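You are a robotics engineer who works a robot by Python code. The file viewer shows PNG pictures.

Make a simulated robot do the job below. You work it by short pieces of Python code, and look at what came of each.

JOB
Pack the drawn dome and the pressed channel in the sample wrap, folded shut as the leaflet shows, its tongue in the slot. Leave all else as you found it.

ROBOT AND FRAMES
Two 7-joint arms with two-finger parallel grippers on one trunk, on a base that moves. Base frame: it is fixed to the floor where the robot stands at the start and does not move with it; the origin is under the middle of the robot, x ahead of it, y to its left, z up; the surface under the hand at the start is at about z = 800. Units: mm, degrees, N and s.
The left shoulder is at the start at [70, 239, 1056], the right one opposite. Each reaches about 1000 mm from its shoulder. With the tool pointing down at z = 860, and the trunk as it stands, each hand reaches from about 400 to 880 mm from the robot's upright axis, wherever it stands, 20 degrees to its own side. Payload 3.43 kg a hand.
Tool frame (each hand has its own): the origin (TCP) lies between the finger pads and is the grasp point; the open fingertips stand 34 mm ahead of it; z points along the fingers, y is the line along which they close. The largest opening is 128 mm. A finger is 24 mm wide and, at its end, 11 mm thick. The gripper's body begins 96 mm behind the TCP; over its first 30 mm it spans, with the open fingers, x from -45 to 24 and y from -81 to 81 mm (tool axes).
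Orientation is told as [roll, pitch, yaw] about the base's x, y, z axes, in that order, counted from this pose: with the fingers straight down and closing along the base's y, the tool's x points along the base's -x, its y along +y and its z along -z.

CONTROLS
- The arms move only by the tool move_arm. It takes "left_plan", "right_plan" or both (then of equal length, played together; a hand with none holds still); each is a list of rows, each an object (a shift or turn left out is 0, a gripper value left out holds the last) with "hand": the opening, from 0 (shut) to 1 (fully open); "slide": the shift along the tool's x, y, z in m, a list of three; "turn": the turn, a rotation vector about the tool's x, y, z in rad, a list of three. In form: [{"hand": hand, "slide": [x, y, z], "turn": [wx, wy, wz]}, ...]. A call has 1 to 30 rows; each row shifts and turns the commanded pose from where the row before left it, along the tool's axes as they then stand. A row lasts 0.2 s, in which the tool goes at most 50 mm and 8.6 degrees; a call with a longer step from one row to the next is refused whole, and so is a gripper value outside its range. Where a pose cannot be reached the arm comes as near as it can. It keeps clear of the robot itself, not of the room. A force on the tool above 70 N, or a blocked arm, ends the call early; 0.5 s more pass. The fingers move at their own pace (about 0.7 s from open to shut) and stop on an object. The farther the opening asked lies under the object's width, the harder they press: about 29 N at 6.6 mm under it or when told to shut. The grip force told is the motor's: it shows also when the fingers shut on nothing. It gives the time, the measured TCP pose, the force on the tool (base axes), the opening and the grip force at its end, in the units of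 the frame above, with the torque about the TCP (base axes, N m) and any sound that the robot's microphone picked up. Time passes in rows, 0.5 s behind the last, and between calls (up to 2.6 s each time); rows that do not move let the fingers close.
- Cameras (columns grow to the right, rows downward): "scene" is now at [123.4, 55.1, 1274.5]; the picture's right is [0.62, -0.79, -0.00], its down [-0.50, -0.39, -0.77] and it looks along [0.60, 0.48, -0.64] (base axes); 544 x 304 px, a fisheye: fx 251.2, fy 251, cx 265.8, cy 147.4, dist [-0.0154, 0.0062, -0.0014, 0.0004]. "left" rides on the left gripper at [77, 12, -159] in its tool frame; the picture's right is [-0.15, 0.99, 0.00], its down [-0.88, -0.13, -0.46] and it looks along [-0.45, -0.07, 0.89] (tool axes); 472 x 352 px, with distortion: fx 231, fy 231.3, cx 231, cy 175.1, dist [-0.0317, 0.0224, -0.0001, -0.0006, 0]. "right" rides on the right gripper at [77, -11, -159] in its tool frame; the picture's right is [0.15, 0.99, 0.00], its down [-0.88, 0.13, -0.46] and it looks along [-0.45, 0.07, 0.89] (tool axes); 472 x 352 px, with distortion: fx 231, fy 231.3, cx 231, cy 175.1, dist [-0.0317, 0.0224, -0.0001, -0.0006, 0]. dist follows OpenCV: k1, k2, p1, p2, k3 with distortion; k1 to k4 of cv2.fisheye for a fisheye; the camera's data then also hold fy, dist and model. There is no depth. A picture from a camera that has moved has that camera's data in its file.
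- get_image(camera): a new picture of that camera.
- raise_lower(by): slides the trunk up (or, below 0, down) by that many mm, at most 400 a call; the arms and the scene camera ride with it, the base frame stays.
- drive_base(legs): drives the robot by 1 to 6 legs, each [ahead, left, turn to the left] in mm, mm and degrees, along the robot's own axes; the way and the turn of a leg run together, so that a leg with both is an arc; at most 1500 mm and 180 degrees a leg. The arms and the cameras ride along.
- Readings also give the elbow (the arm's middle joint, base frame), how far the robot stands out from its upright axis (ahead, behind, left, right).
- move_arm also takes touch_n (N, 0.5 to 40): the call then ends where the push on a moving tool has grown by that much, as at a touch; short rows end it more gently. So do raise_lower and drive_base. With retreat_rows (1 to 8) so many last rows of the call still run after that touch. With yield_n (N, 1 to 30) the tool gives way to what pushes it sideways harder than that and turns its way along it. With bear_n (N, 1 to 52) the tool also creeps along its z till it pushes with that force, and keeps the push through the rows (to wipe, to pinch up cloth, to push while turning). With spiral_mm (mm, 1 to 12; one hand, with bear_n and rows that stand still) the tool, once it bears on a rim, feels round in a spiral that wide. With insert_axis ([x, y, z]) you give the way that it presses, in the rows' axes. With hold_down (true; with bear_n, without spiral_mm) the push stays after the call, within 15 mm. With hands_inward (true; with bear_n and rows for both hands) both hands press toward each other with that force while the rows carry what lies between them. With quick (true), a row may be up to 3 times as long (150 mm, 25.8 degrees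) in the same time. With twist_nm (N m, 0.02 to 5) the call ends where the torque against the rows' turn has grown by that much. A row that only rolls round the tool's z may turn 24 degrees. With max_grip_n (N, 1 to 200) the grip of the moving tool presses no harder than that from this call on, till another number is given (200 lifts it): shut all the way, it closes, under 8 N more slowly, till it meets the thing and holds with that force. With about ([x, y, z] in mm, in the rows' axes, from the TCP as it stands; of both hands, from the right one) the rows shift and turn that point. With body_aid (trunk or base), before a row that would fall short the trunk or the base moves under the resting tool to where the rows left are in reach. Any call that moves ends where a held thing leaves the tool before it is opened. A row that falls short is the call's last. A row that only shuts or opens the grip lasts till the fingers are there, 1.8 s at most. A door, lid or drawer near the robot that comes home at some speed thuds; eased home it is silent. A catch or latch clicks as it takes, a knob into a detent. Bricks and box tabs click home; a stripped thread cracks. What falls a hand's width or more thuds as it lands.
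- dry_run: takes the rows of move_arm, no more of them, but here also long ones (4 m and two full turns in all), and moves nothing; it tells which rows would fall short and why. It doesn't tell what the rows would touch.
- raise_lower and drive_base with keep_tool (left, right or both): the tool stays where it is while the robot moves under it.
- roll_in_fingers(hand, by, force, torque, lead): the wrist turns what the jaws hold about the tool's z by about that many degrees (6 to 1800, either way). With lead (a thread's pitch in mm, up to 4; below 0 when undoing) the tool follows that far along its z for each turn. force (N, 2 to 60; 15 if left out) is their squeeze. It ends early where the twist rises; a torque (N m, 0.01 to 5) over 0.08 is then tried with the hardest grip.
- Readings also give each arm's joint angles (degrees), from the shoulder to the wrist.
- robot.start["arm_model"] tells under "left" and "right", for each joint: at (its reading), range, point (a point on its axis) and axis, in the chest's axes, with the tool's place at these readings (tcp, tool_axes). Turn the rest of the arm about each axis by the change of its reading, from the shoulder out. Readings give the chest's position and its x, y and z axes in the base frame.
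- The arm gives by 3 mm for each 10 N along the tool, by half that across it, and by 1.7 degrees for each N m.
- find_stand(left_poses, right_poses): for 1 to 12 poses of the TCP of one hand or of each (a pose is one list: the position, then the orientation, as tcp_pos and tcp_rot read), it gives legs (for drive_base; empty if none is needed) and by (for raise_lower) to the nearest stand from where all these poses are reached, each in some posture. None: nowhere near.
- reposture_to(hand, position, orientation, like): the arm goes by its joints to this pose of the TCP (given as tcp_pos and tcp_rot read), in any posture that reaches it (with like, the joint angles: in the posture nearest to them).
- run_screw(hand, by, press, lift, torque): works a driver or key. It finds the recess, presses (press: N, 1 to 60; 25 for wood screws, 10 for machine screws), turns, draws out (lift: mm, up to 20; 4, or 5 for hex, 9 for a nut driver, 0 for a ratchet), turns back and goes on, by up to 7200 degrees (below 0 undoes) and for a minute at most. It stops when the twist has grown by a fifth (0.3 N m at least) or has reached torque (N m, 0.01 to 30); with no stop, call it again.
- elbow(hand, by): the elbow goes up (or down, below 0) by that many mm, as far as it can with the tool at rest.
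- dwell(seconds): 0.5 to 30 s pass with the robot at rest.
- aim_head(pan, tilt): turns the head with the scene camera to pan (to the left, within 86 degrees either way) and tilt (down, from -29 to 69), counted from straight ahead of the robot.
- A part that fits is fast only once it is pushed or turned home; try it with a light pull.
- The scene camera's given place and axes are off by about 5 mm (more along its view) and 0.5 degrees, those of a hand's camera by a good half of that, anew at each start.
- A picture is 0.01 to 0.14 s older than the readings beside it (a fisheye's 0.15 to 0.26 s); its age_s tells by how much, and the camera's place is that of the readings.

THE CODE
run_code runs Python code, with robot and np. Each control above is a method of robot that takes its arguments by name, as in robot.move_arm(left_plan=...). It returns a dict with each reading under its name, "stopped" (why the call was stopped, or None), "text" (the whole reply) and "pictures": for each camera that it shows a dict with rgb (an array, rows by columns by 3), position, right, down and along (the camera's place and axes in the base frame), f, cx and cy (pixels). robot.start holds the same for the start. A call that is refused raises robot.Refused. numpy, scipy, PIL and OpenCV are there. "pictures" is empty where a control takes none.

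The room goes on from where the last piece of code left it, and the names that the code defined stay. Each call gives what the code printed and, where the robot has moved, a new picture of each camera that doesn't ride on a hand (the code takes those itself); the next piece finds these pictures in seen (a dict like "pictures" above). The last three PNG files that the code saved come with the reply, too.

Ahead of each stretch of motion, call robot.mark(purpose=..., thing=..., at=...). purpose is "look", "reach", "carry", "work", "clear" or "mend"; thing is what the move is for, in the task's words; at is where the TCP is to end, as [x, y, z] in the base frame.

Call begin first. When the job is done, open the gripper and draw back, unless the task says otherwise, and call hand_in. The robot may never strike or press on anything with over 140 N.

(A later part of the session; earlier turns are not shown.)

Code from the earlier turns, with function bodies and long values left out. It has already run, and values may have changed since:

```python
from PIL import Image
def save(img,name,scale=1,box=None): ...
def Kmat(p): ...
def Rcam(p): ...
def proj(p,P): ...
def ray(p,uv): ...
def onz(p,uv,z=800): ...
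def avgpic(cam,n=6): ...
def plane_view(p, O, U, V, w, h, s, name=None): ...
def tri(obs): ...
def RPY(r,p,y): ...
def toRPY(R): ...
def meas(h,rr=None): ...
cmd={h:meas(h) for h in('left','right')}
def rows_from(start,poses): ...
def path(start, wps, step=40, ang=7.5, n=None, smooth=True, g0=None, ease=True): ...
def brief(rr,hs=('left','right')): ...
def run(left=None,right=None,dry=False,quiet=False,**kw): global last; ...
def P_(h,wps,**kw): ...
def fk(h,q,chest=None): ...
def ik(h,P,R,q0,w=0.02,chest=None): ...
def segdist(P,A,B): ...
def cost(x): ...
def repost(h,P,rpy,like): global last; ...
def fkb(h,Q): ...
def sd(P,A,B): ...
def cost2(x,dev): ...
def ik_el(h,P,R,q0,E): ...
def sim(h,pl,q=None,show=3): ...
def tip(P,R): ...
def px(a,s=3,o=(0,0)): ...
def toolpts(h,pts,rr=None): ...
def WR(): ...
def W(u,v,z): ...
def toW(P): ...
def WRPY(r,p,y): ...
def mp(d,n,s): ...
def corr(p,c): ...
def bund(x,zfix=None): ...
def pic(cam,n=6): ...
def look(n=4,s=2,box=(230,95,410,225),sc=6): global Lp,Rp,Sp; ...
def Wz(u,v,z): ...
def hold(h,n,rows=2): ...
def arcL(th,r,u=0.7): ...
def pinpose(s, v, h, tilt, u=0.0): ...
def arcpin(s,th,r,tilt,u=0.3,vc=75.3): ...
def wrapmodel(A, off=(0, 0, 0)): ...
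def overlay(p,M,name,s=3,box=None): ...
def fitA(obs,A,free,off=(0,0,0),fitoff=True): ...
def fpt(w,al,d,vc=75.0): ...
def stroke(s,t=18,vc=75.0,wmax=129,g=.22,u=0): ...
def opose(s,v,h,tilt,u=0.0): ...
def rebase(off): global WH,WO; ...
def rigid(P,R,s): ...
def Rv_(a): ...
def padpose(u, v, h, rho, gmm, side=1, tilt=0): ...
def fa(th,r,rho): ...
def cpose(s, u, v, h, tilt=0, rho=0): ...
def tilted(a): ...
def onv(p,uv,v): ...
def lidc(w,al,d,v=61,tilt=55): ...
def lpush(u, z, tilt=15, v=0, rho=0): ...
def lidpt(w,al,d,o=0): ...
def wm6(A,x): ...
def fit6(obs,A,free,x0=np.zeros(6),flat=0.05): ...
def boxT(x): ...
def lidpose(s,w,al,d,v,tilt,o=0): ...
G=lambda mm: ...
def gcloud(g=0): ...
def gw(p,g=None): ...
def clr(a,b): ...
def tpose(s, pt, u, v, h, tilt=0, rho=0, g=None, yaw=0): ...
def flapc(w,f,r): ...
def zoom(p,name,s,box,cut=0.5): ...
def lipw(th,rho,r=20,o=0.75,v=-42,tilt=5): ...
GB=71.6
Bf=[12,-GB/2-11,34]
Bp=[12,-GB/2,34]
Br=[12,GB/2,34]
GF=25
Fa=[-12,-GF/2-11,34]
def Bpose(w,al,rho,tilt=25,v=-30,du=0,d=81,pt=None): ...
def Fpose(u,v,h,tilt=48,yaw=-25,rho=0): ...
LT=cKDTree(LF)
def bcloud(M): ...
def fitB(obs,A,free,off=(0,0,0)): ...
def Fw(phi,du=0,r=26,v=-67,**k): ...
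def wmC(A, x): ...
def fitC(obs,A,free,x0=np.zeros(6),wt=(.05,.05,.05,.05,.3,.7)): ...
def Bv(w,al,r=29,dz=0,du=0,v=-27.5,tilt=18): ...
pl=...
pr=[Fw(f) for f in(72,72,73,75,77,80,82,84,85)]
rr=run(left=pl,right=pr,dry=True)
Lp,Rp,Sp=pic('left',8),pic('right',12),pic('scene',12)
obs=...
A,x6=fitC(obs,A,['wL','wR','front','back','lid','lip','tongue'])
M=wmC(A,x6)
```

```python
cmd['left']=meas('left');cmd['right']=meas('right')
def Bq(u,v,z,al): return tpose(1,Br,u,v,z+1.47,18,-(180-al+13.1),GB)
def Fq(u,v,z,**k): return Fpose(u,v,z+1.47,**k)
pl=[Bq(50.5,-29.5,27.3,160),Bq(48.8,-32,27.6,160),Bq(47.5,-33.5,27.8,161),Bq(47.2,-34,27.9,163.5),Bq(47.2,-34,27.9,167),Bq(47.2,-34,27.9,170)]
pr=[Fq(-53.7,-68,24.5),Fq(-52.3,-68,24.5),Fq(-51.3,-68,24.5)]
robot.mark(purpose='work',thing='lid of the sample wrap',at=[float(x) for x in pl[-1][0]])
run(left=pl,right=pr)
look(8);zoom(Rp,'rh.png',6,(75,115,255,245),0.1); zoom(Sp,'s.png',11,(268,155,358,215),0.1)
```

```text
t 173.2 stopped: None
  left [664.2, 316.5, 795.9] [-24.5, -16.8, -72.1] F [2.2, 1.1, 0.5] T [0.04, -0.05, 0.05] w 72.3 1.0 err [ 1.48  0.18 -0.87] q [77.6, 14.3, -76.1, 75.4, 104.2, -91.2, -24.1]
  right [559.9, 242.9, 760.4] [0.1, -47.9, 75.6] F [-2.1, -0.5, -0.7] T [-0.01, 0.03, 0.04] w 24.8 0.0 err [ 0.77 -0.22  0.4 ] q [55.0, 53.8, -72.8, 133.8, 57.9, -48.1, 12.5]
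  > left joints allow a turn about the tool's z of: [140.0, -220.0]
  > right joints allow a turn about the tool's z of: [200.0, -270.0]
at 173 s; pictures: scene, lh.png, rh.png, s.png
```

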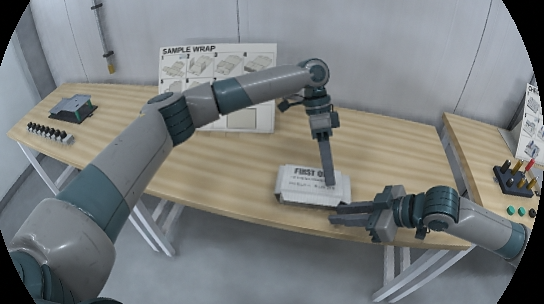

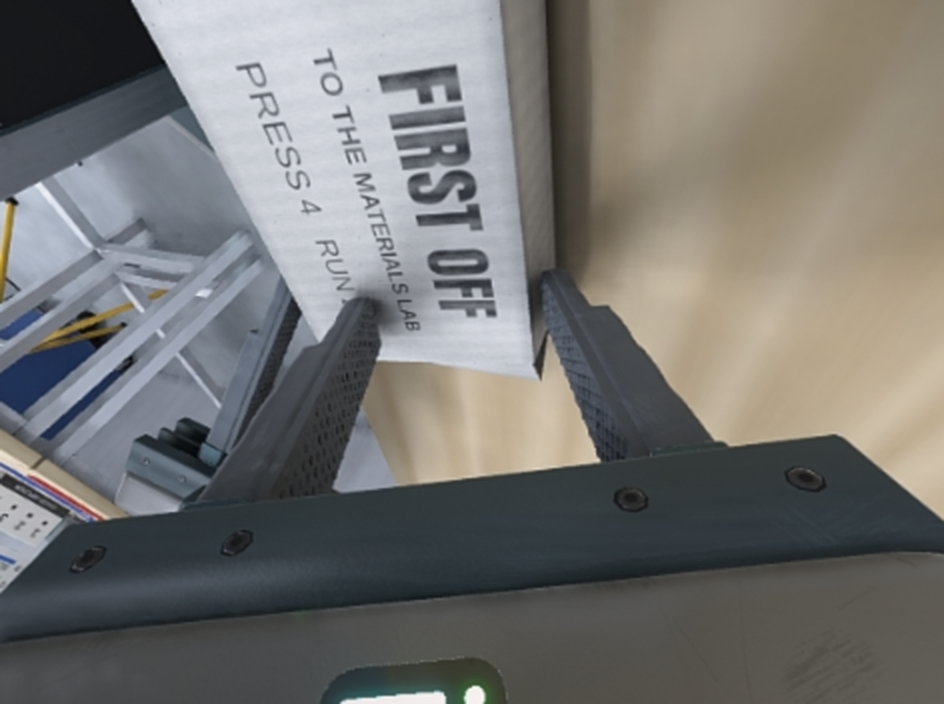

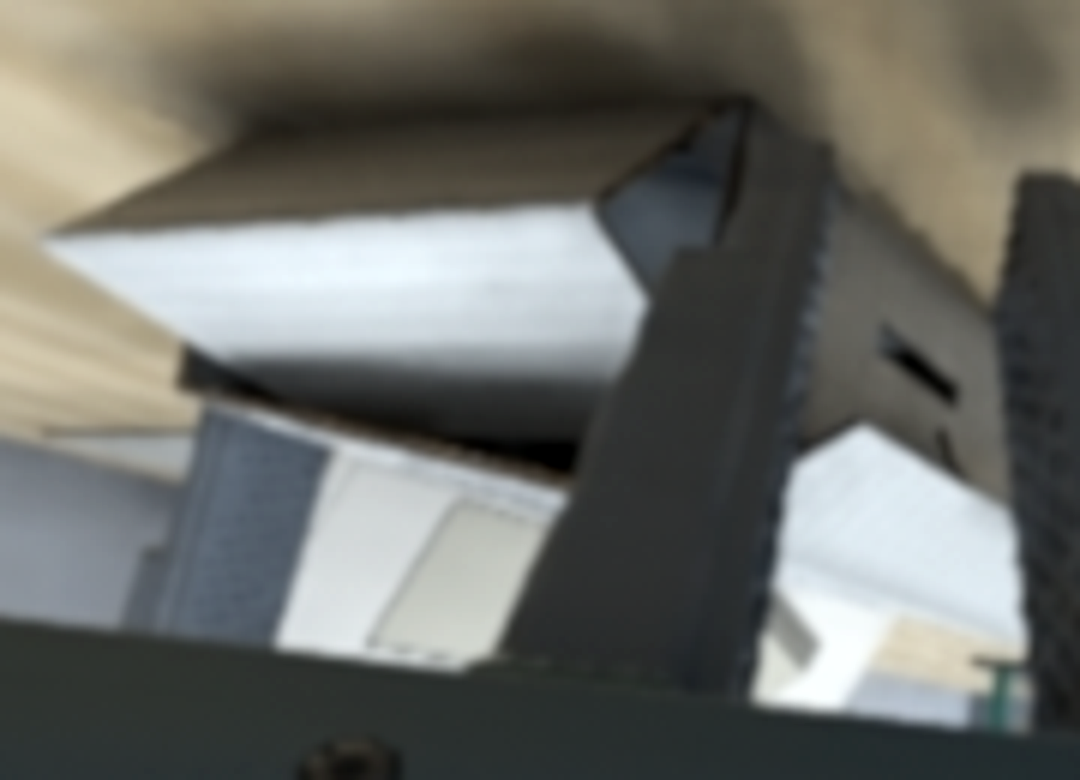

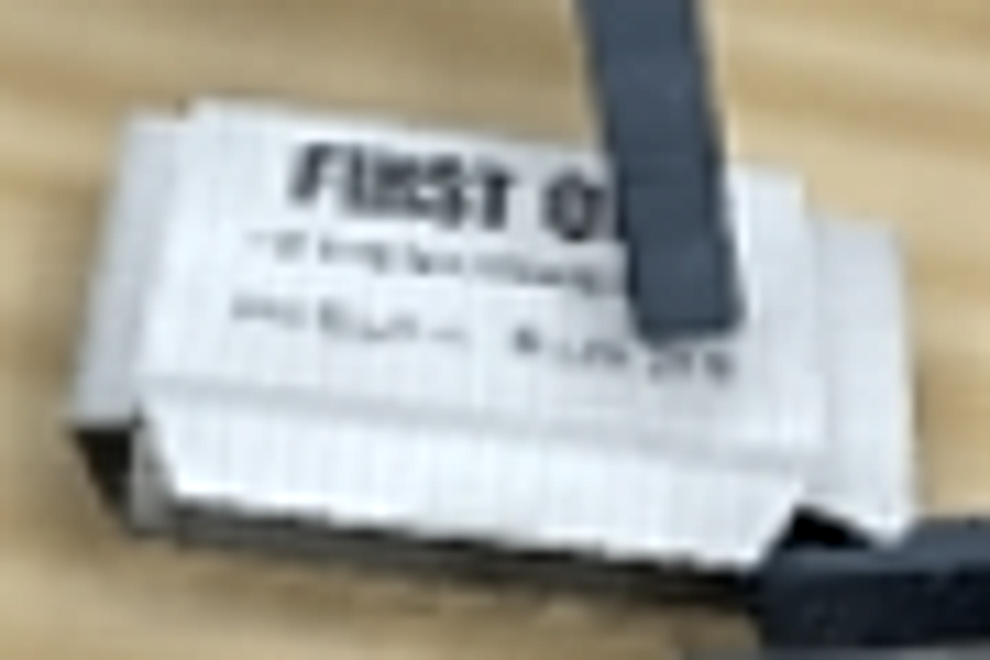

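```python
obs=[(Sp,11,(268,155),[('back',2,190,97),('back',3,803,175),('lid',2,138,385),('lid',3,825,465),('lip',2,178,500),('lip',3,752,572),('base',3,135,537),('fL',0,68,425),('fL',1,127,118),('fR',1,897,228)]),
 (Lp,2,(0,0),[('back',3,533,366),('fR',1,541,380)]),
 (Rp,6,(75,115),[('fR',1,42,237),('fR',0,595,203),('base',0,750,100),('back',3,180,382),('slot',0,886,325),('slot',3,878,352),('slot',1,960,382),('slot',2,955,410),('lip',3,863,418),('tongue',2,940,428),('tongue',1,963,478)])]
A,x6=fitC(obs,A,['wL','wR','front','back','lid','lip','tongue'])
A.update(fL=173-A['wL'],fR=168-A['wR'])
M=wmC(A,x6)
overlay(Lp,M,'o1.png',2);overlay(Rp,M,'o2.png',6,(75,115,255,245));zoom(Rp,'o3.png',20,(208,160,243,196),3)
print(toW(toolpts('right',[Fa])),toW(toolpts('left',[Bp,Br])));print({k:toW(M[k]).round(1).tolist() for k in('base','back','lid','lip','front','tongue','slot')})
for dl in(0,2,4,6,8,10):
    B=dict(A);B['lid']+=dl;print(dl,toW(wmC(B,x6)['tongue'][2:].mean(0)),toW(wmC(B,x6)['lid'][2:].mean(0)))
```

```text
fit {'wL': 66.2, 'fL': 98.9, 'wR': 41.9, 'fR': 123.4, 'front': 86.0, 'back': 90.2, 'lid': 80.4, 'lip': 70.2, 'tongue': 70.6} [-1.53  1.9  -0.02 -0.04 -1.59 -2.16  0.83  1.33] rms 1.48
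[[-50.71 -68.19  24.81]] [[-17.27 -34.33  55.36]
 [ 48.45 -34.31  26.93]]
{'base': [[-53.6, -74.1, -0.1], [49.1, -74.1, -0.1], [49.2, 77.8, -4.3], [-53.5, 77.9, -4.3]], 'back': [[49.1, -74.1, -0.1], [49.2, 77.8, -4.3], [49.1, 79.1, 40.4], [49.0, -72.9, 44.7]], 'lid': [[49.0, -72.9, 44.7], [49.1, 79.1, 40.4], [-54.1, 79.6, 57.6], [-54.2, -72.4, 61.8]], 'lip': [[-54.2, -72.4, 61.8], [-54.1, 79.6, 57.6], [-66.1, 67.0, 36.5], [-66.2, -60.9, 40.0]], 'front': [[-53.8, -74.1, -0.1], [-53.7, 77.9, -4.3], [-56.6, 79.1, 38.1], [-56.7, -72.9, 42.3]], 'tongue': [[-66.2, -17.3, 38.8], [-66.2, 23.3, 37.7], [-57.0, 16.5, 27.4], [-57.0, -11.1, 28.2]], 'slot': [[-54.8, -19.1, 14.2], [-54.8, 23.8, 13.0], [-55.2, 24.0, 18.6], [-55.2, -19.0, 19.8]]}
0 [-56.97   2.74  27.82] [-54.14   3.62  59.7 ]
2 [-56.39   2.63  24.13] [-54.68   3.52  56.09]
4 [-55.69   2.53  20.46] [-55.09   3.42  52.46]
6 [-54.85   2.43  16.82] [-55.37   3.32  48.83]
8 [-53.89   2.33  13.21] [-55.52   3.22  45.18]
10 [-52.8    2.23   9.64] [-55.55   3.12  41.53]
at 173 s; pictures: o1.png, o2.png, o3.png
```

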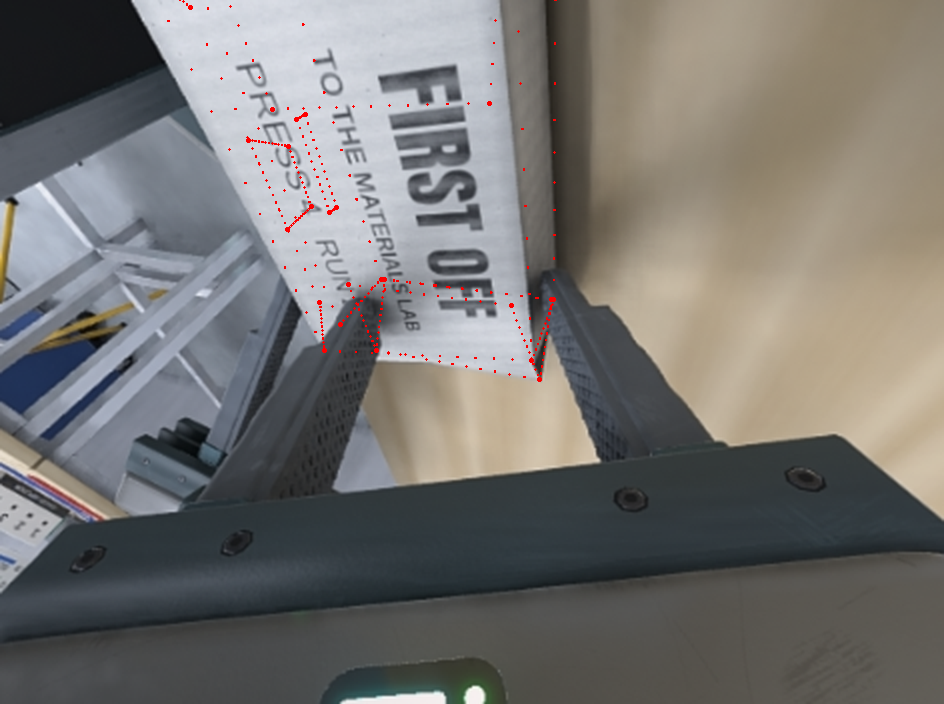

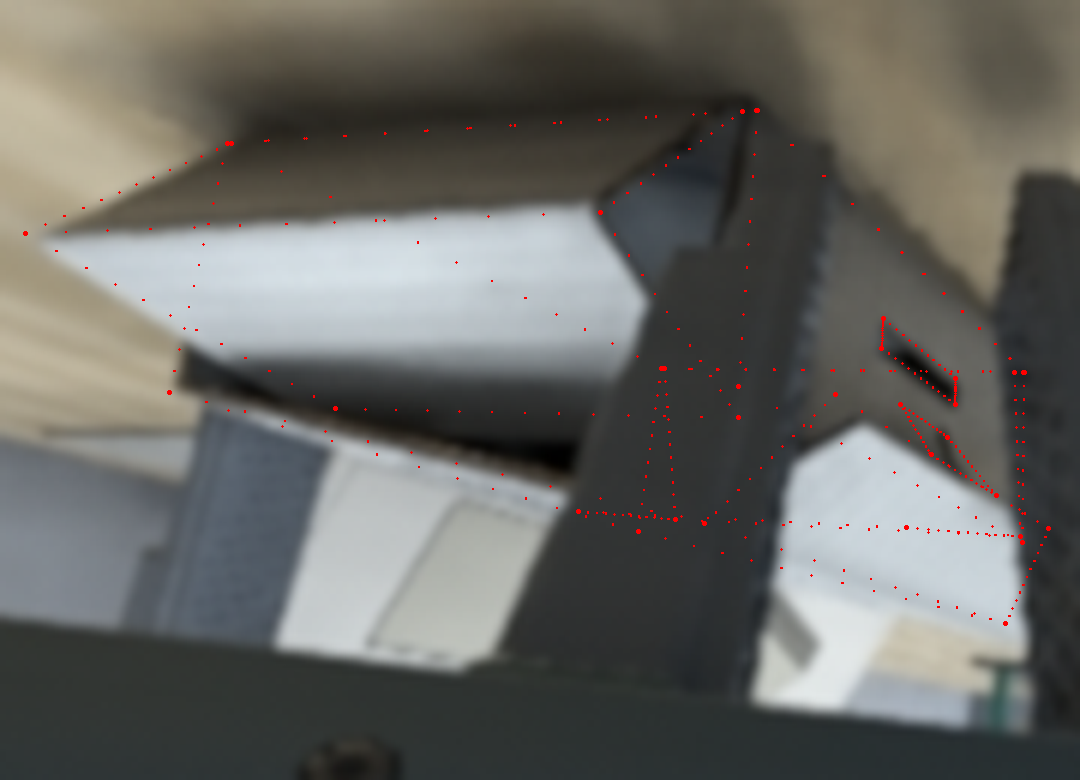

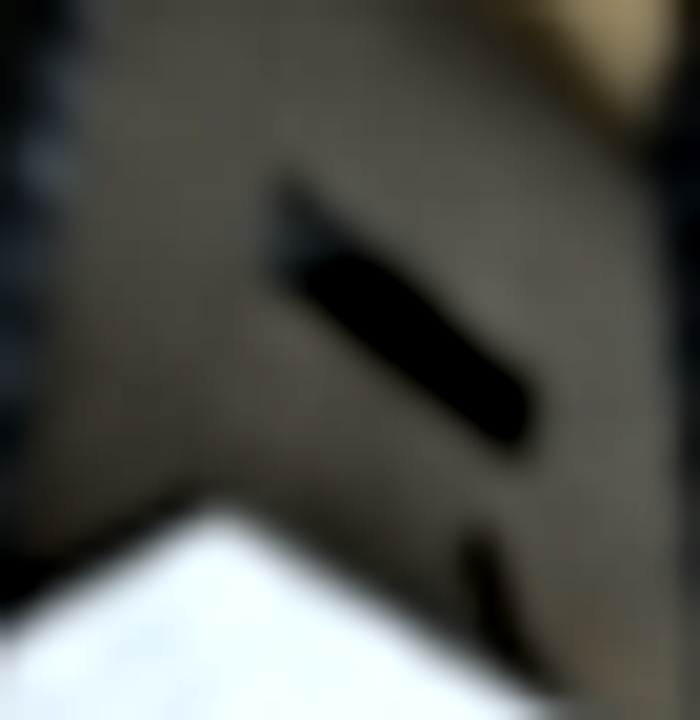

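```python
obs[2]=(Rp,6,(75,115),obs[2][3][:-2]+[('tongue',3,940,428),('tongue',0,963,478)])
A,x6=fitC(obs,A,['wL','wR','front','back','lid','lip','tongue'])
M=wmC(A,x6)
overlay(Rp,M,'o2.png',6,(75,115,255,245));overlay(Sp,M,'o3.png',11,(268,155,358,215))
print({k:toW(M[k]).round(1).tolist() for k in('base','back','lid','lip','front','tongue','slot')})
for dl in(0,2,4,6,8,10):
    B=dict(A);B['lid']+=dl;print(dl,toW(wmC(B,x6)['tongue'][2:].mean(0)),toW(wmC(B,x6)['lid'][2:].mean(0)))
```

```text
fit {'wL': 67.5, 'fL': 106.8, 'wR': 44.8, 'fR': 126.1, 'front': 92.3, 'back': 89.3, 'lid': 81.4, 'lip': 52.8, 'tongue': 82.5} [-5.1  -0.8   1.91  0.07  0.2  -0.33  0.05  0.56] rms 0.62
{'base': [[-54.6, -76.8, -0.6], [48.1, -73.3, -0.5], [43.0, 78.6, 0.1], [-59.6, 75.2, -0.1]], 'back': [[48.1, -73.3, -0.5], [43.0, 78.6, 0.1], [43.5, 78.4, 44.9], [48.6, -73.5, 44.3]], 'lid': [[48.6, -73.5, 44.3], [43.5, 78.4, 44.9], [-59.7, 74.9, 61.6], [-54.6, -77.0, 61.1]], 'lip': [[-54.6, -77.0, 61.1], [-59.7, 74.9, 61.6], [-77.1, 62.4, 44.6], [-72.8, -65.5, 44.2]], 'front': [[-54.8, -76.8, -0.6], [-59.8, 75.2, -0.1], [-58.2, 75.1, 42.4], [-53.1, -76.9, 41.9]], 'tongue': [[-74.3, -21.8, 44.3], [-75.6, 18.7, 44.5], [-67.2, 12.6, 33.2], [-66.3, -15.0, 33.1]], 'slot': [[-56.0, -22.3, 15.4], [-57.4, 20.6, 15.5], [-57.2, 20.6, 21.1], [-55.8, -22.3, 21.0]]}
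0 [-66.79  -1.24  33.18] [-57.15  -1.02  61.37]
2 [-66.32  -1.21  29.25] [-57.67  -1.02  57.76]
4 [-65.72  -1.17  25.33] [-58.07  -1.02  54.13]
6 [-64.98  -1.14  21.44] [-58.34  -1.02  50.49]
8 [-64.1   -1.09  17.58] [-58.48  -1.01  46.84]
10 [-63.1   -1.05  13.75] [-58.5   -1.    43.19]
at 173 s; pictures: o2.png, o3.png
```

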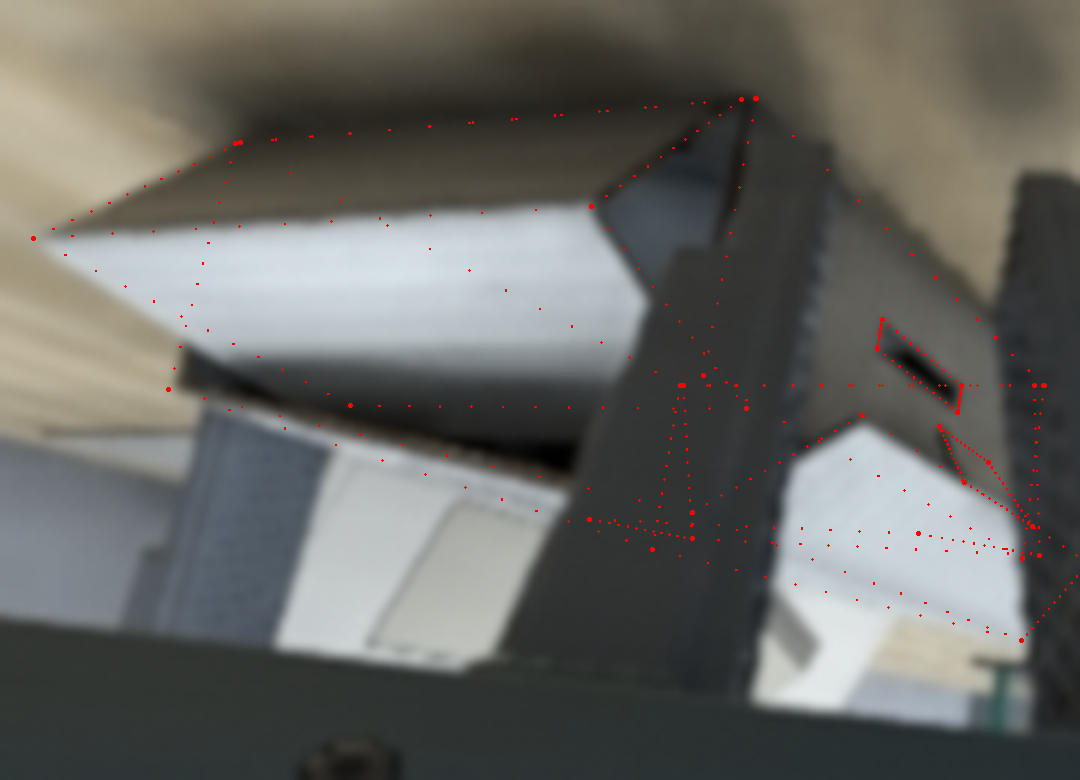

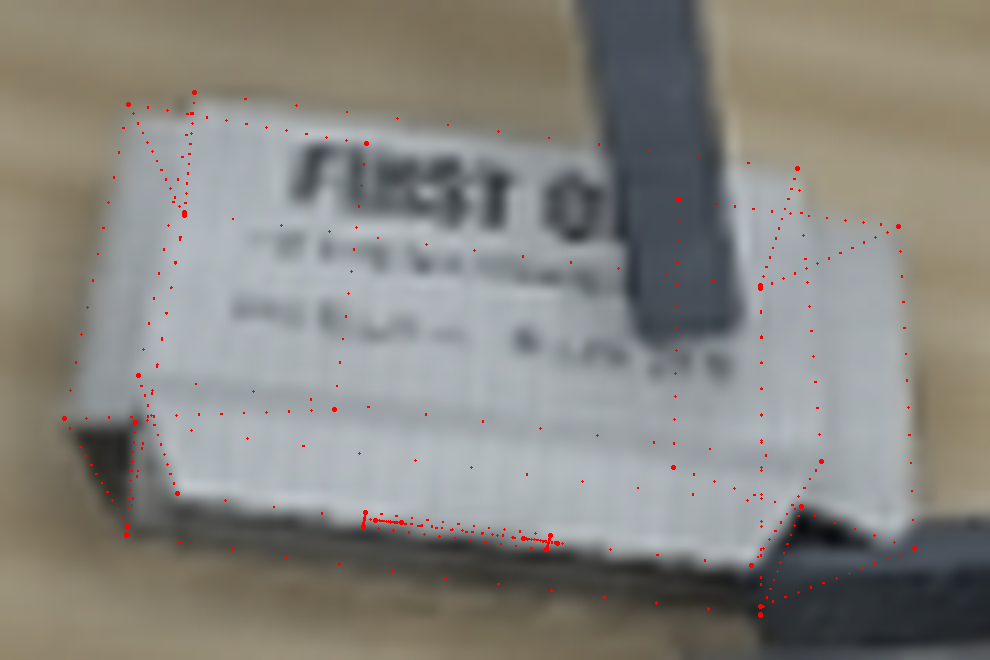

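```python
Fr=[4,-11,28]
def Fl(u,z,v=-48,rho=0,yaw=3,g=0): return tpose(-1,Fr,u,v,z+1.47,50,rho,g,yaw)
pl=[Bq(47.2,-34,27.9,a) for a in(172.5,175.2,176.6)]
r0=cmd['right']
pr=[(r0[0],r0[1],None)]*3+[Fq(-57,-69,23.5),Fq(-72,-71,22.5),Fq(-86,-69,23,yaw=-20)]
pr+=path(pr[-1],[Fl(-88,30,-52,yaw=-3),Fl(-78,31)],n=4,g0=G(GF),ease=False)
pr+=[Fl(-73.4,30.5),Fl(-70,28.2),Fl(-66.8,26.5),Fl(-64.5,25.8)]
print(np.array([np.r_[toW(p[0]+p[1]@[-12,-(GF if p[2] is None else p[2]*128)/2-11,34]),toW(gw((p[0],p[1],p[2])))[:,2].min()] for p in pr]).round(0), clr(pl[-1],pr[-1]))
rr=run(left=pl,right=pr,dry=True)
if 'every row is in reach' in rr['text']:
    robot.mark(purpose='work',thing='lip and tongue of the sample wrap',at=[float(x) for x in pr[-1][0]])
    run(left=pl,right=pr)
    look(8);zoom(Rp,'rh.png',6,(75,105,255,235),0.1); zoom(Sp,'s.png',11,(268,155,358,215),0.1)
```

```text
[[-51. -68.  25.   7.]
 [-51. -68.  25.   7.]
 [-51. -68.  25.   7.]
 [-57. -69.  24.   6.]
 [-72. -71.  23.   5.]
 [-86. -69.  23.   5.]
 [-86. -57.  28.  10.]
 [-86. -46.  33.  15.]
 [-86. -38.  37.  19.]
 [-79. -33.  39.  21.]
 [-74. -33.  39.  21.]
 [-71. -33.  37.  18.]
 [-68. -33.  35.  17.]
 [-65. -33.  34.  16.]] 26.2
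every row is in reach
t 176.4 stopped: None
  left [659.8, 314.9, 794.9] [-17.5, -17.4, -74.1] F [1.3, 0.2, 2.4] T [-0.01, 0.02, -0.01] w 72.1 0.1 err [ 2.3  -0.47  0.6 ] q [78.5, 16.5, -77.9, 82.7, 99.8, -86.7, -20.8]
  right [566.5, 265.2, 769.2] [0.3, -49.8, 103.3] F [-3.1, -0.7, -1.2] T [0.0, 0.03, 0.02] w 0.0 23.0 err [-0.85 -0.59  0.67] q [63.8, 49.1, -77.2, 117.6, 100.2, -48.6, -38.8]
  > left joints allow a turn about the tool's z of: [150.0, -220.0]
  > right joints allow a turn about the tool's z of: [260.0, -130.0]
at 176 s; pictures: scene, lh.png, rh.png, s.png
```

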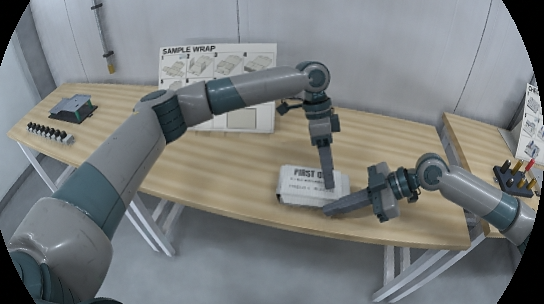

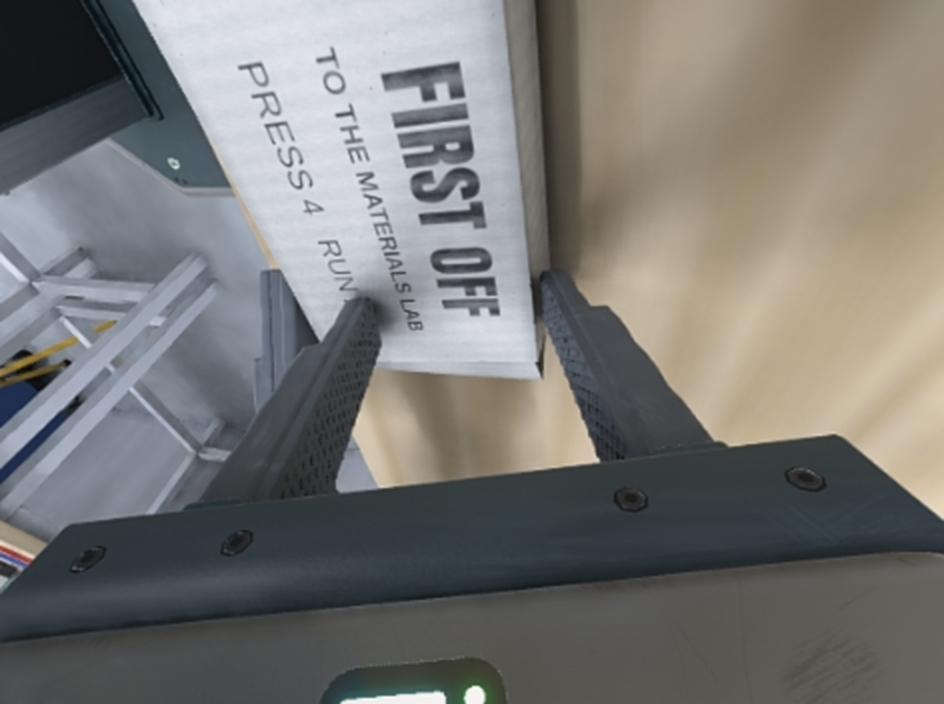

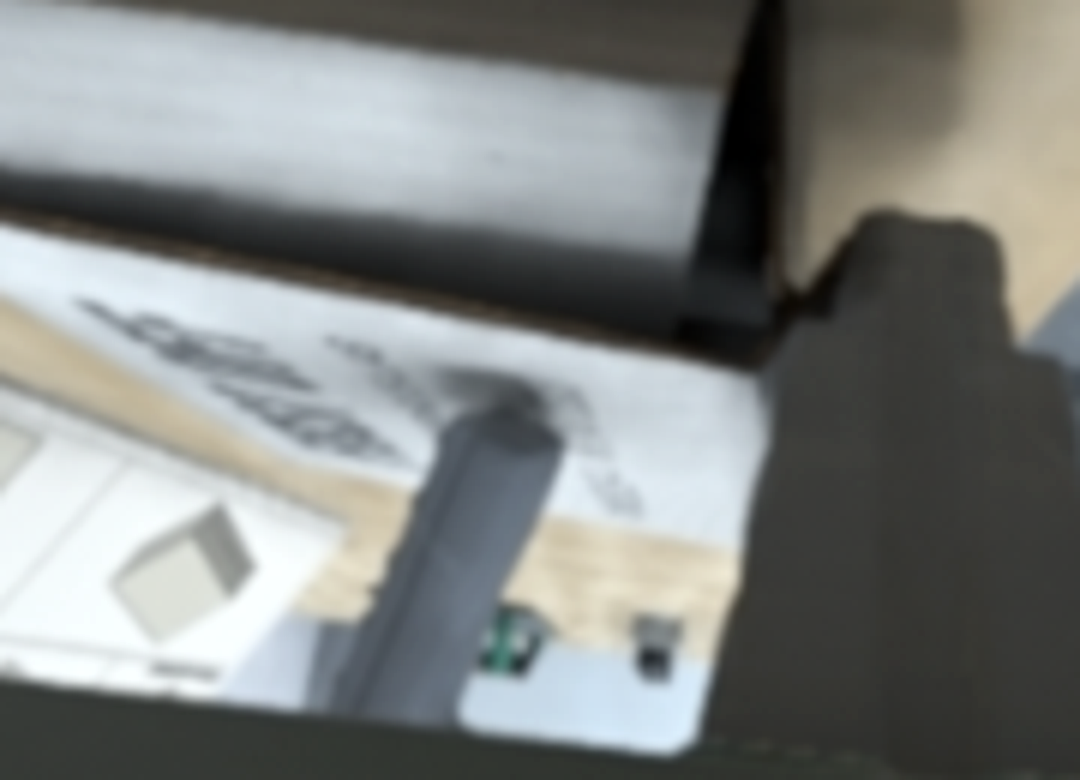

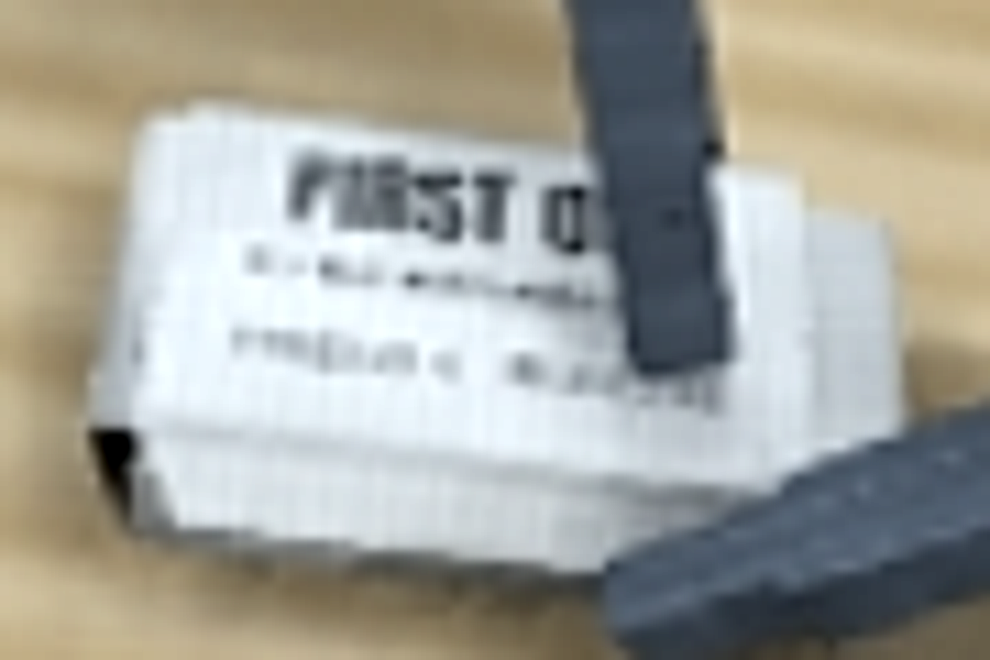

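```python
Rp=pic('right',30)
def zg(p,name,s,box,gam=.5,hi=140,sharp=0):
    a=p['rgb'].astype(float)
    if sharp:
        from scipy.ndimage import gaussian_filter as gf
        e=a+1;o=a+1
        for i in range(25): e=e*gf(o/gf(e,(sharp,sharp,0)),(sharp,sharp,0))
        a=e-1
    a=a[box[1]:box[3],box[0]:box[2]]; lo=np.percentile(a,.2); a=np.clip((a-lo)/(hi-lo),0,1)**gam*255
    im=Image.fromarray(a.astype(np.uint8)); im.resize((im.width*s,im.height*s),Image.BICUBIC).save(name)
zg(Rp,'rh.png',11,(170,92,240,178),.6,160,1.1); save(Rp['rgb'],'r2.png',4,(20,50,270,230))
B=dict(A);B.update(lid=87.2,lip=75,wR=55,fR=118,wL=78,fL=100)
M=wmC(B,x6);overlay(Rp,{k:M[k] for k in('base','front','slot','lip','tongue')},'o2.png',11,(170,92,240,178))
print(toW(toolpts('right',[Fr])),toW(toolpts('left',[Bp,Br])),toW(Rp['position']))
```

```text
[[-65.56 -48.48  26.37]] [[-19.35 -35.1   48.97]
 [ 49.24 -34.94  28.43]] [ -56.71 -232.94   92.66]
at 176 s; pictures: rh.png, r2.png, o2.png
```

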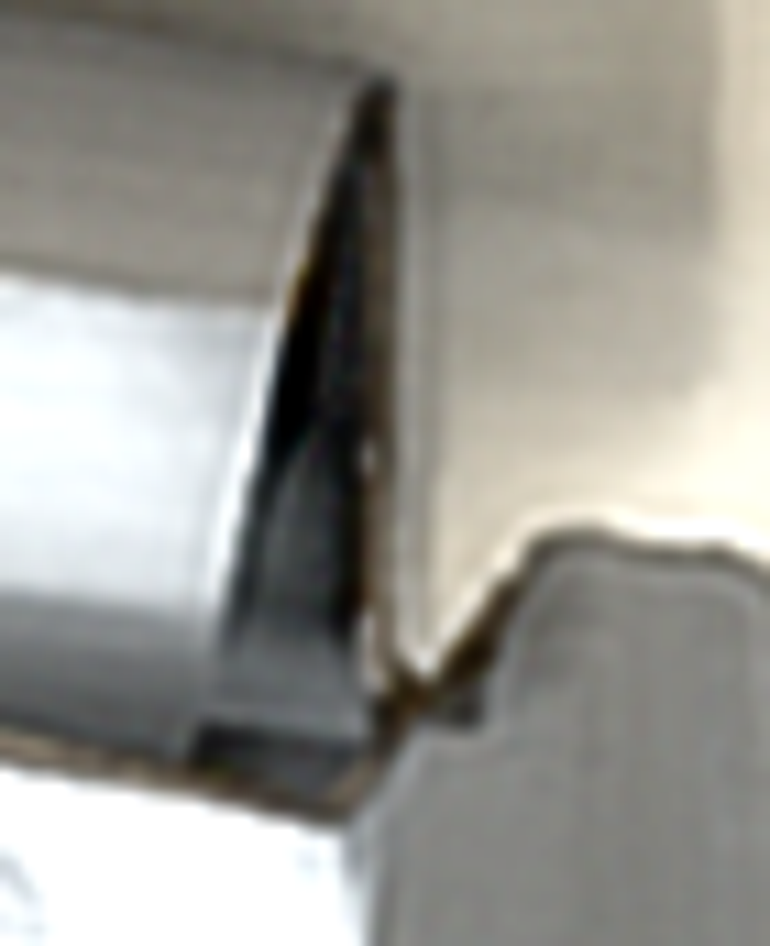

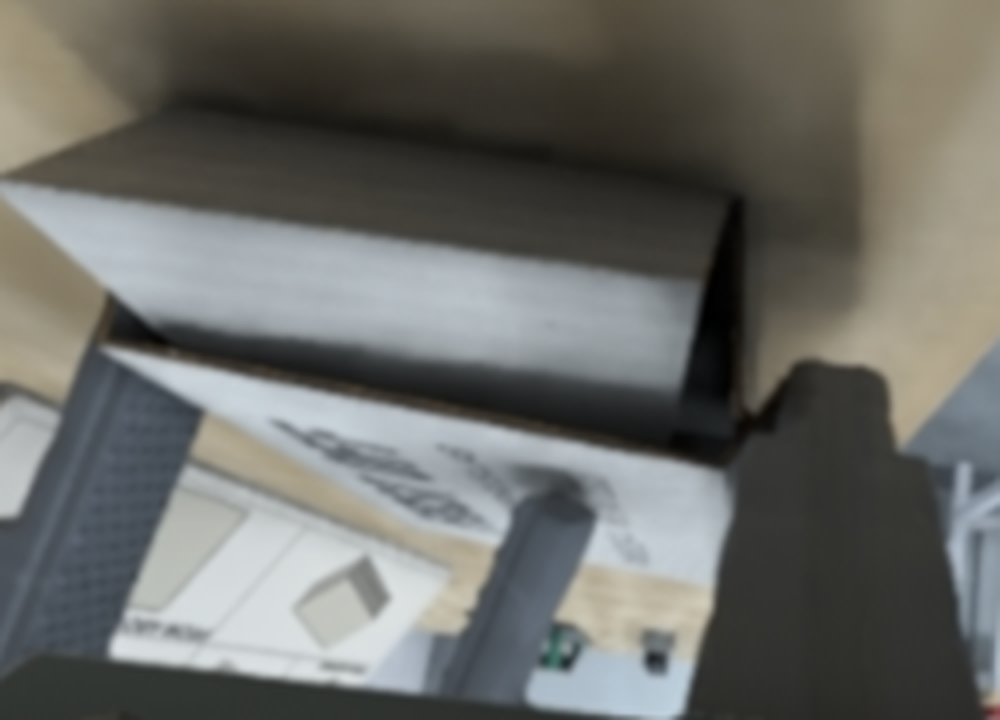

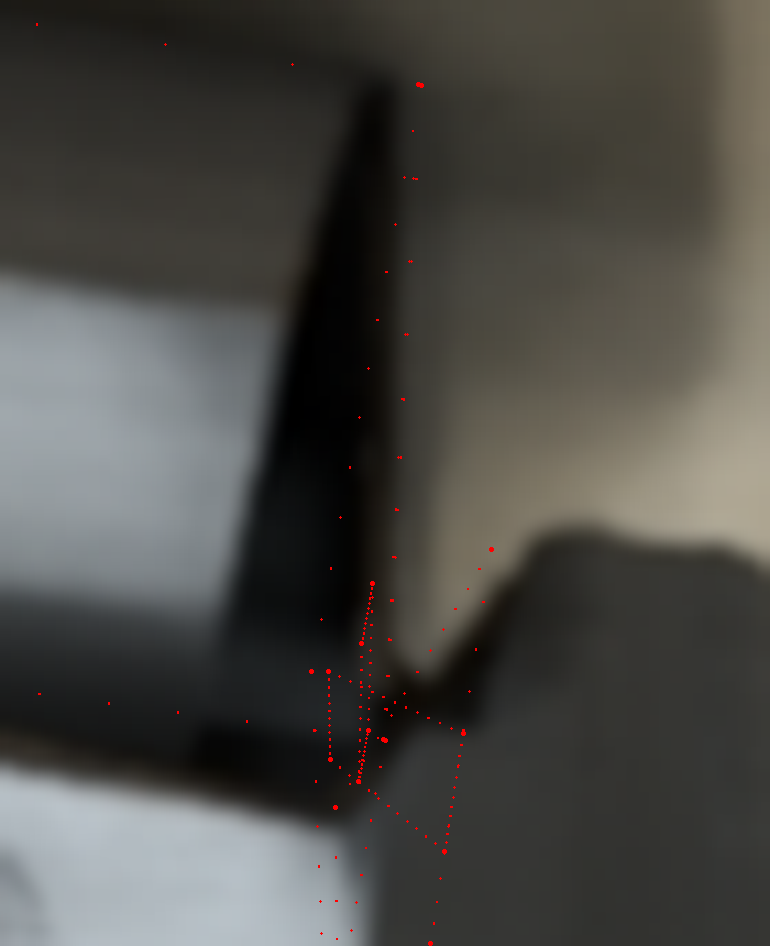

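```python
obs=[(Sp,11,(268,155),[('back',2,188,100),('back',3,803,175),('lid',2,130,425),('lip',2,172,527),('base',3,135,535),('fL',0,88,428),('fL',1,143,120),('fR',1,888,215)]),
 (Lp,2,(0,0),[('back',3,538,362),('fR',1,541,379)]),
 (Rp,4,(20,50),[('base',0,739,197),('fR',0,700,280),('back',3,98,345),('lid',3,727,462),('lip',3,795,368)])]
A,x6=fitC(obs,B,['wL','wR','back','lid','lip'])
A['front']=89
M=wmC(A,x6)
Mt={k:M[k] for k in('base','front','slot','lip','tongue')};Mt['f']=toolpts('right',[[12,-11,34],[12,11,34],[12,11,0],[12,-11,0]])
overlay(Rp,Mt,'o2.png',11,(170,92,250,178));overlay(Sp,M,'o3.png',11,(268,155,358,215))
zg(Rp,'rh.png',30,(196,138,222,168),.55,110,0)
print({k:toW(M[k]).round(1).tolist() for k in('base','back','lid','lip','front','tongue','slot')})
```

```text
fit {'wL': 74.2, 'fL': 100, 'wR': 47.8, 'fR': 118, 'front': 92.3, 'back': 92.6, 'lid': 84.4, 'lip': 69.5, 'tongue': 82.5} [-3.57 -2.9   2.13  0.2  -0.59 -0.34 -0.71  0.51] rms 0.52
{'base': [[-52.8, -78.8, 0.5], [49.9, -75.0, 0.8], [44.2, 76.9, -0.8], [-58.4, 73.0, -1.1]], 'back': [[49.9, -75.0, 0.8], [44.2, 76.9, -0.8], [42.0, 77.2, 44.0], [47.7, -74.6, 45.6]], 'lid': [[47.7, -74.6, 45.6], [42.0, 77.2, 44.0], [-62.4, 73.4, 49.1], [-56.7, -78.5, 50.7]], 'lip': [[-56.7, -78.5, 50.7], [-62.4, 73.4, 49.1], [-71.6, 60.8, 26.6], [-66.9, -67.1, 27.9]], 'front': [[-53.0, -78.8, 0.5], [-58.6, 73.0, -1.1], [-59.5, 73.4, 41.4], [-53.9, -78.4, 42.9]], 'tongue': [[-68.5, -23.4, 27.5], [-70.0, 17.2, 27.1], [-57.8, 11.0, 20.0], [-56.8, -16.5, 20.3]], 'slot': [[-55.3, -24.2, 15.7], [-56.9, 18.7, 15.2], [-57.0, 18.8, 20.8], [-55.4, -24.2, 21.3]]}
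at 176 s; pictures: o2.png, o3.png, rh.png
```

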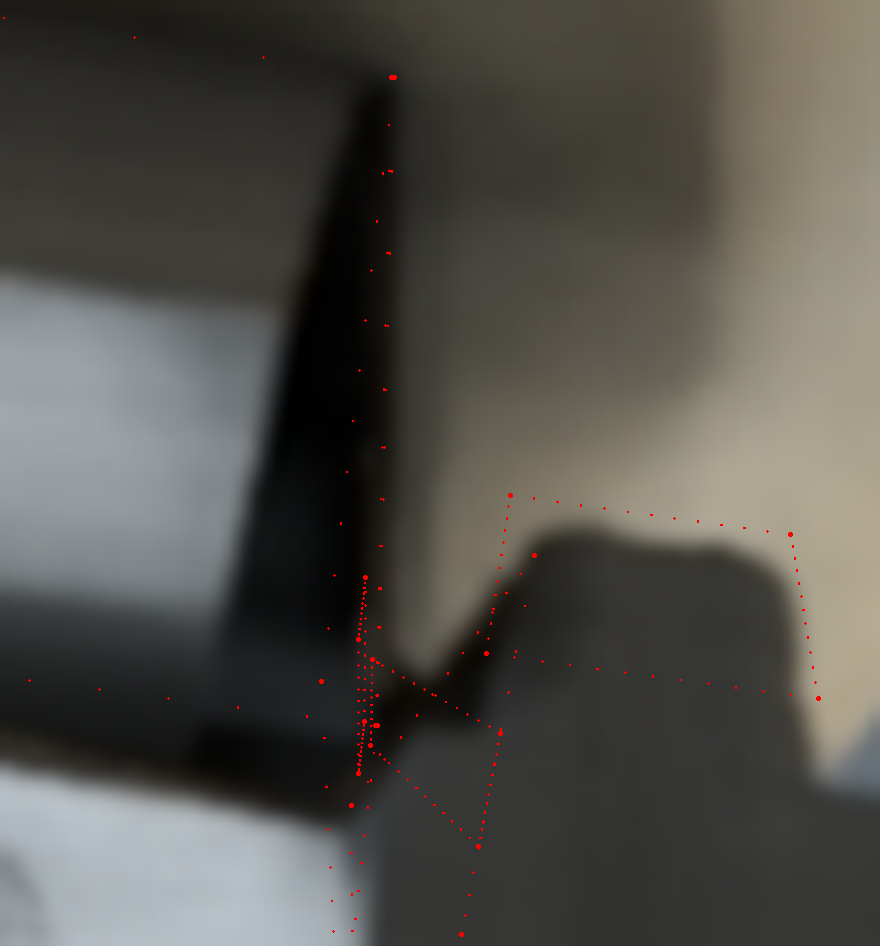

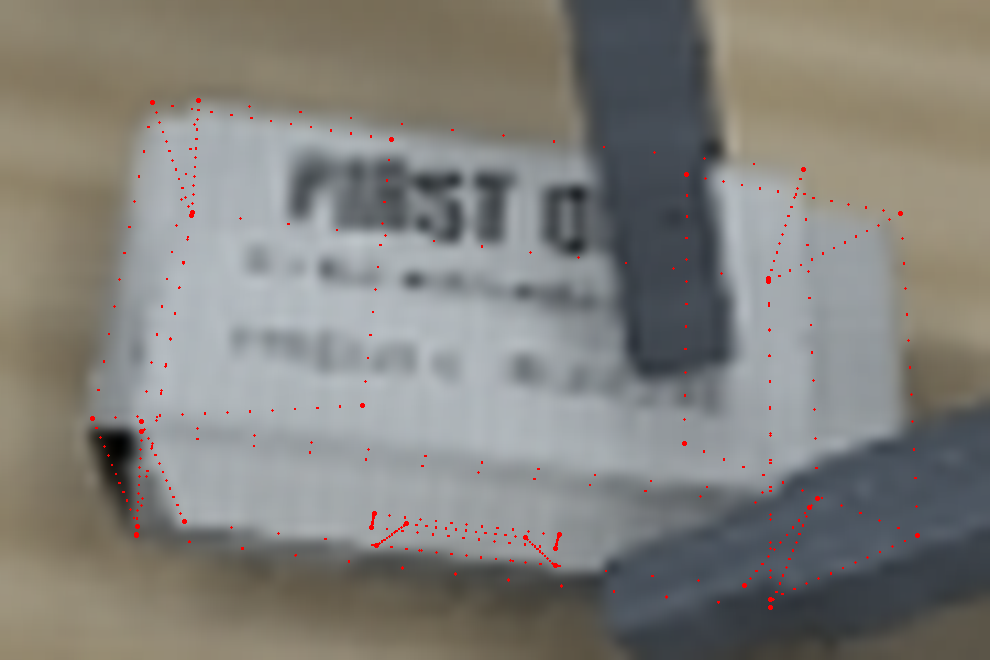

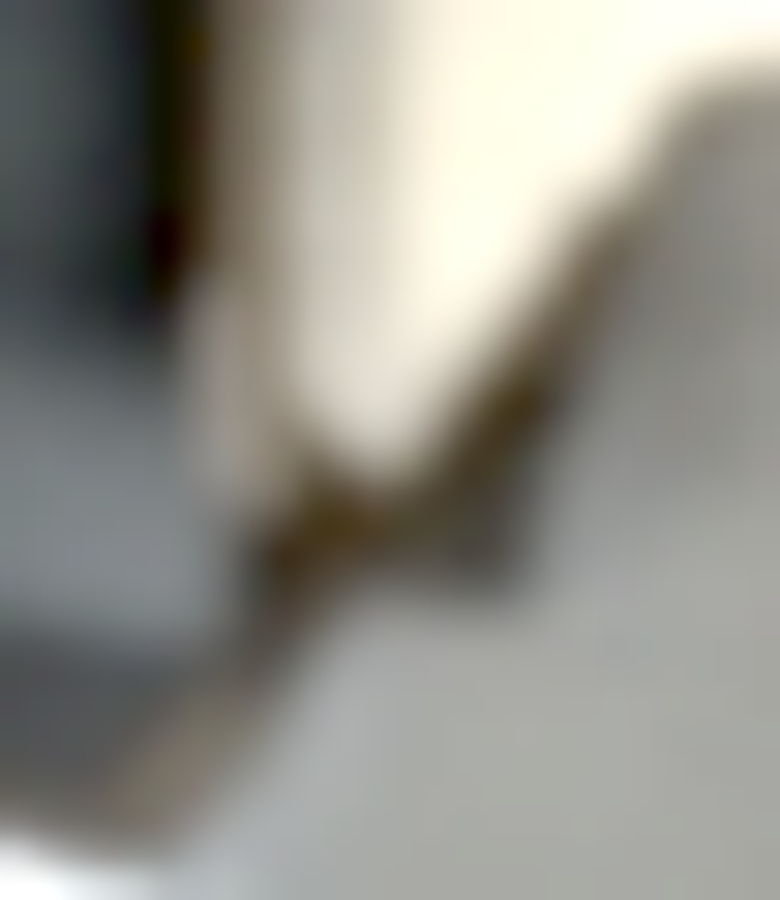

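```python
pl=[Bq(47.2,-34,27.6,a) for a in(177.3,177.7,177.9,178.3,178.8,179.2,179.4,179.4,179.4,179.4)]
pr=[Fl(-64.3,24.6),Fl(-63.8,23.7),Fl(-62,22.8),Fl(-59.8,21.6,rho=2,yaw=2),Fl(-57.3,20.6,rho=5,yaw=0),Fl(-54.8,20,rho=8,yaw=-2),Fl(-52.5,19.8,rho=10,yaw=-3)]+[Fl(-51,19.8,rho=11,yaw=-3)]*3
print(clr(pl[-1],pr[-1]),toW(gw(pr[-1]))[:,2].min())
robot.mark(purpose='work',thing='tongue into the slot of the sample wrap',at=[float(x) for x in pr[-1][0]])
rr=run(left=pl,right=pr)
look(8);save(Rp['rgb'],'rh.png',4,(20,50,270,230)); zoom(Sp,'s.png',11,(268,155,358,215),0.1)
```

```text
18.6 5.609765968472629
t 178.7 stopped: None
  left [658.9, 315.2, 793.5] [-14.2, -17.4, -75.0] F [6.2, 1.8, 2.9] T [0.05, -0.14, -0.03] w 73.0 2.7 err [3.52 0.22 0.73] q [78.6, 17.4, -78.3, 85.9, 97.0, -85.0, -19.2]
  right [571.8, 267.5, 760.4] [-16.1, -48.7, 110.1] F [-6.8, -2.1, -2.0] T [-0.06, 0.16, 0.22] w 0.0 22.4 err [-2.89 -1.01  0.35] q [61.2, 51.1, -78.3, 124.0, 79.9, -40.9, -27.8]
  > left_mean force: [6.1, 1.88, 2.31]
  > right_mean force: [-6.82, -2.06, -2.21]
  > left joints allow a turn about the tool's z of: [150.0, -190.0]
  > right joints allow a turn about the tool's z of: [200.0, -320.0]
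  > heard: click
at 179 s; pictures: scene, lh.png, rh.png, s.png
```

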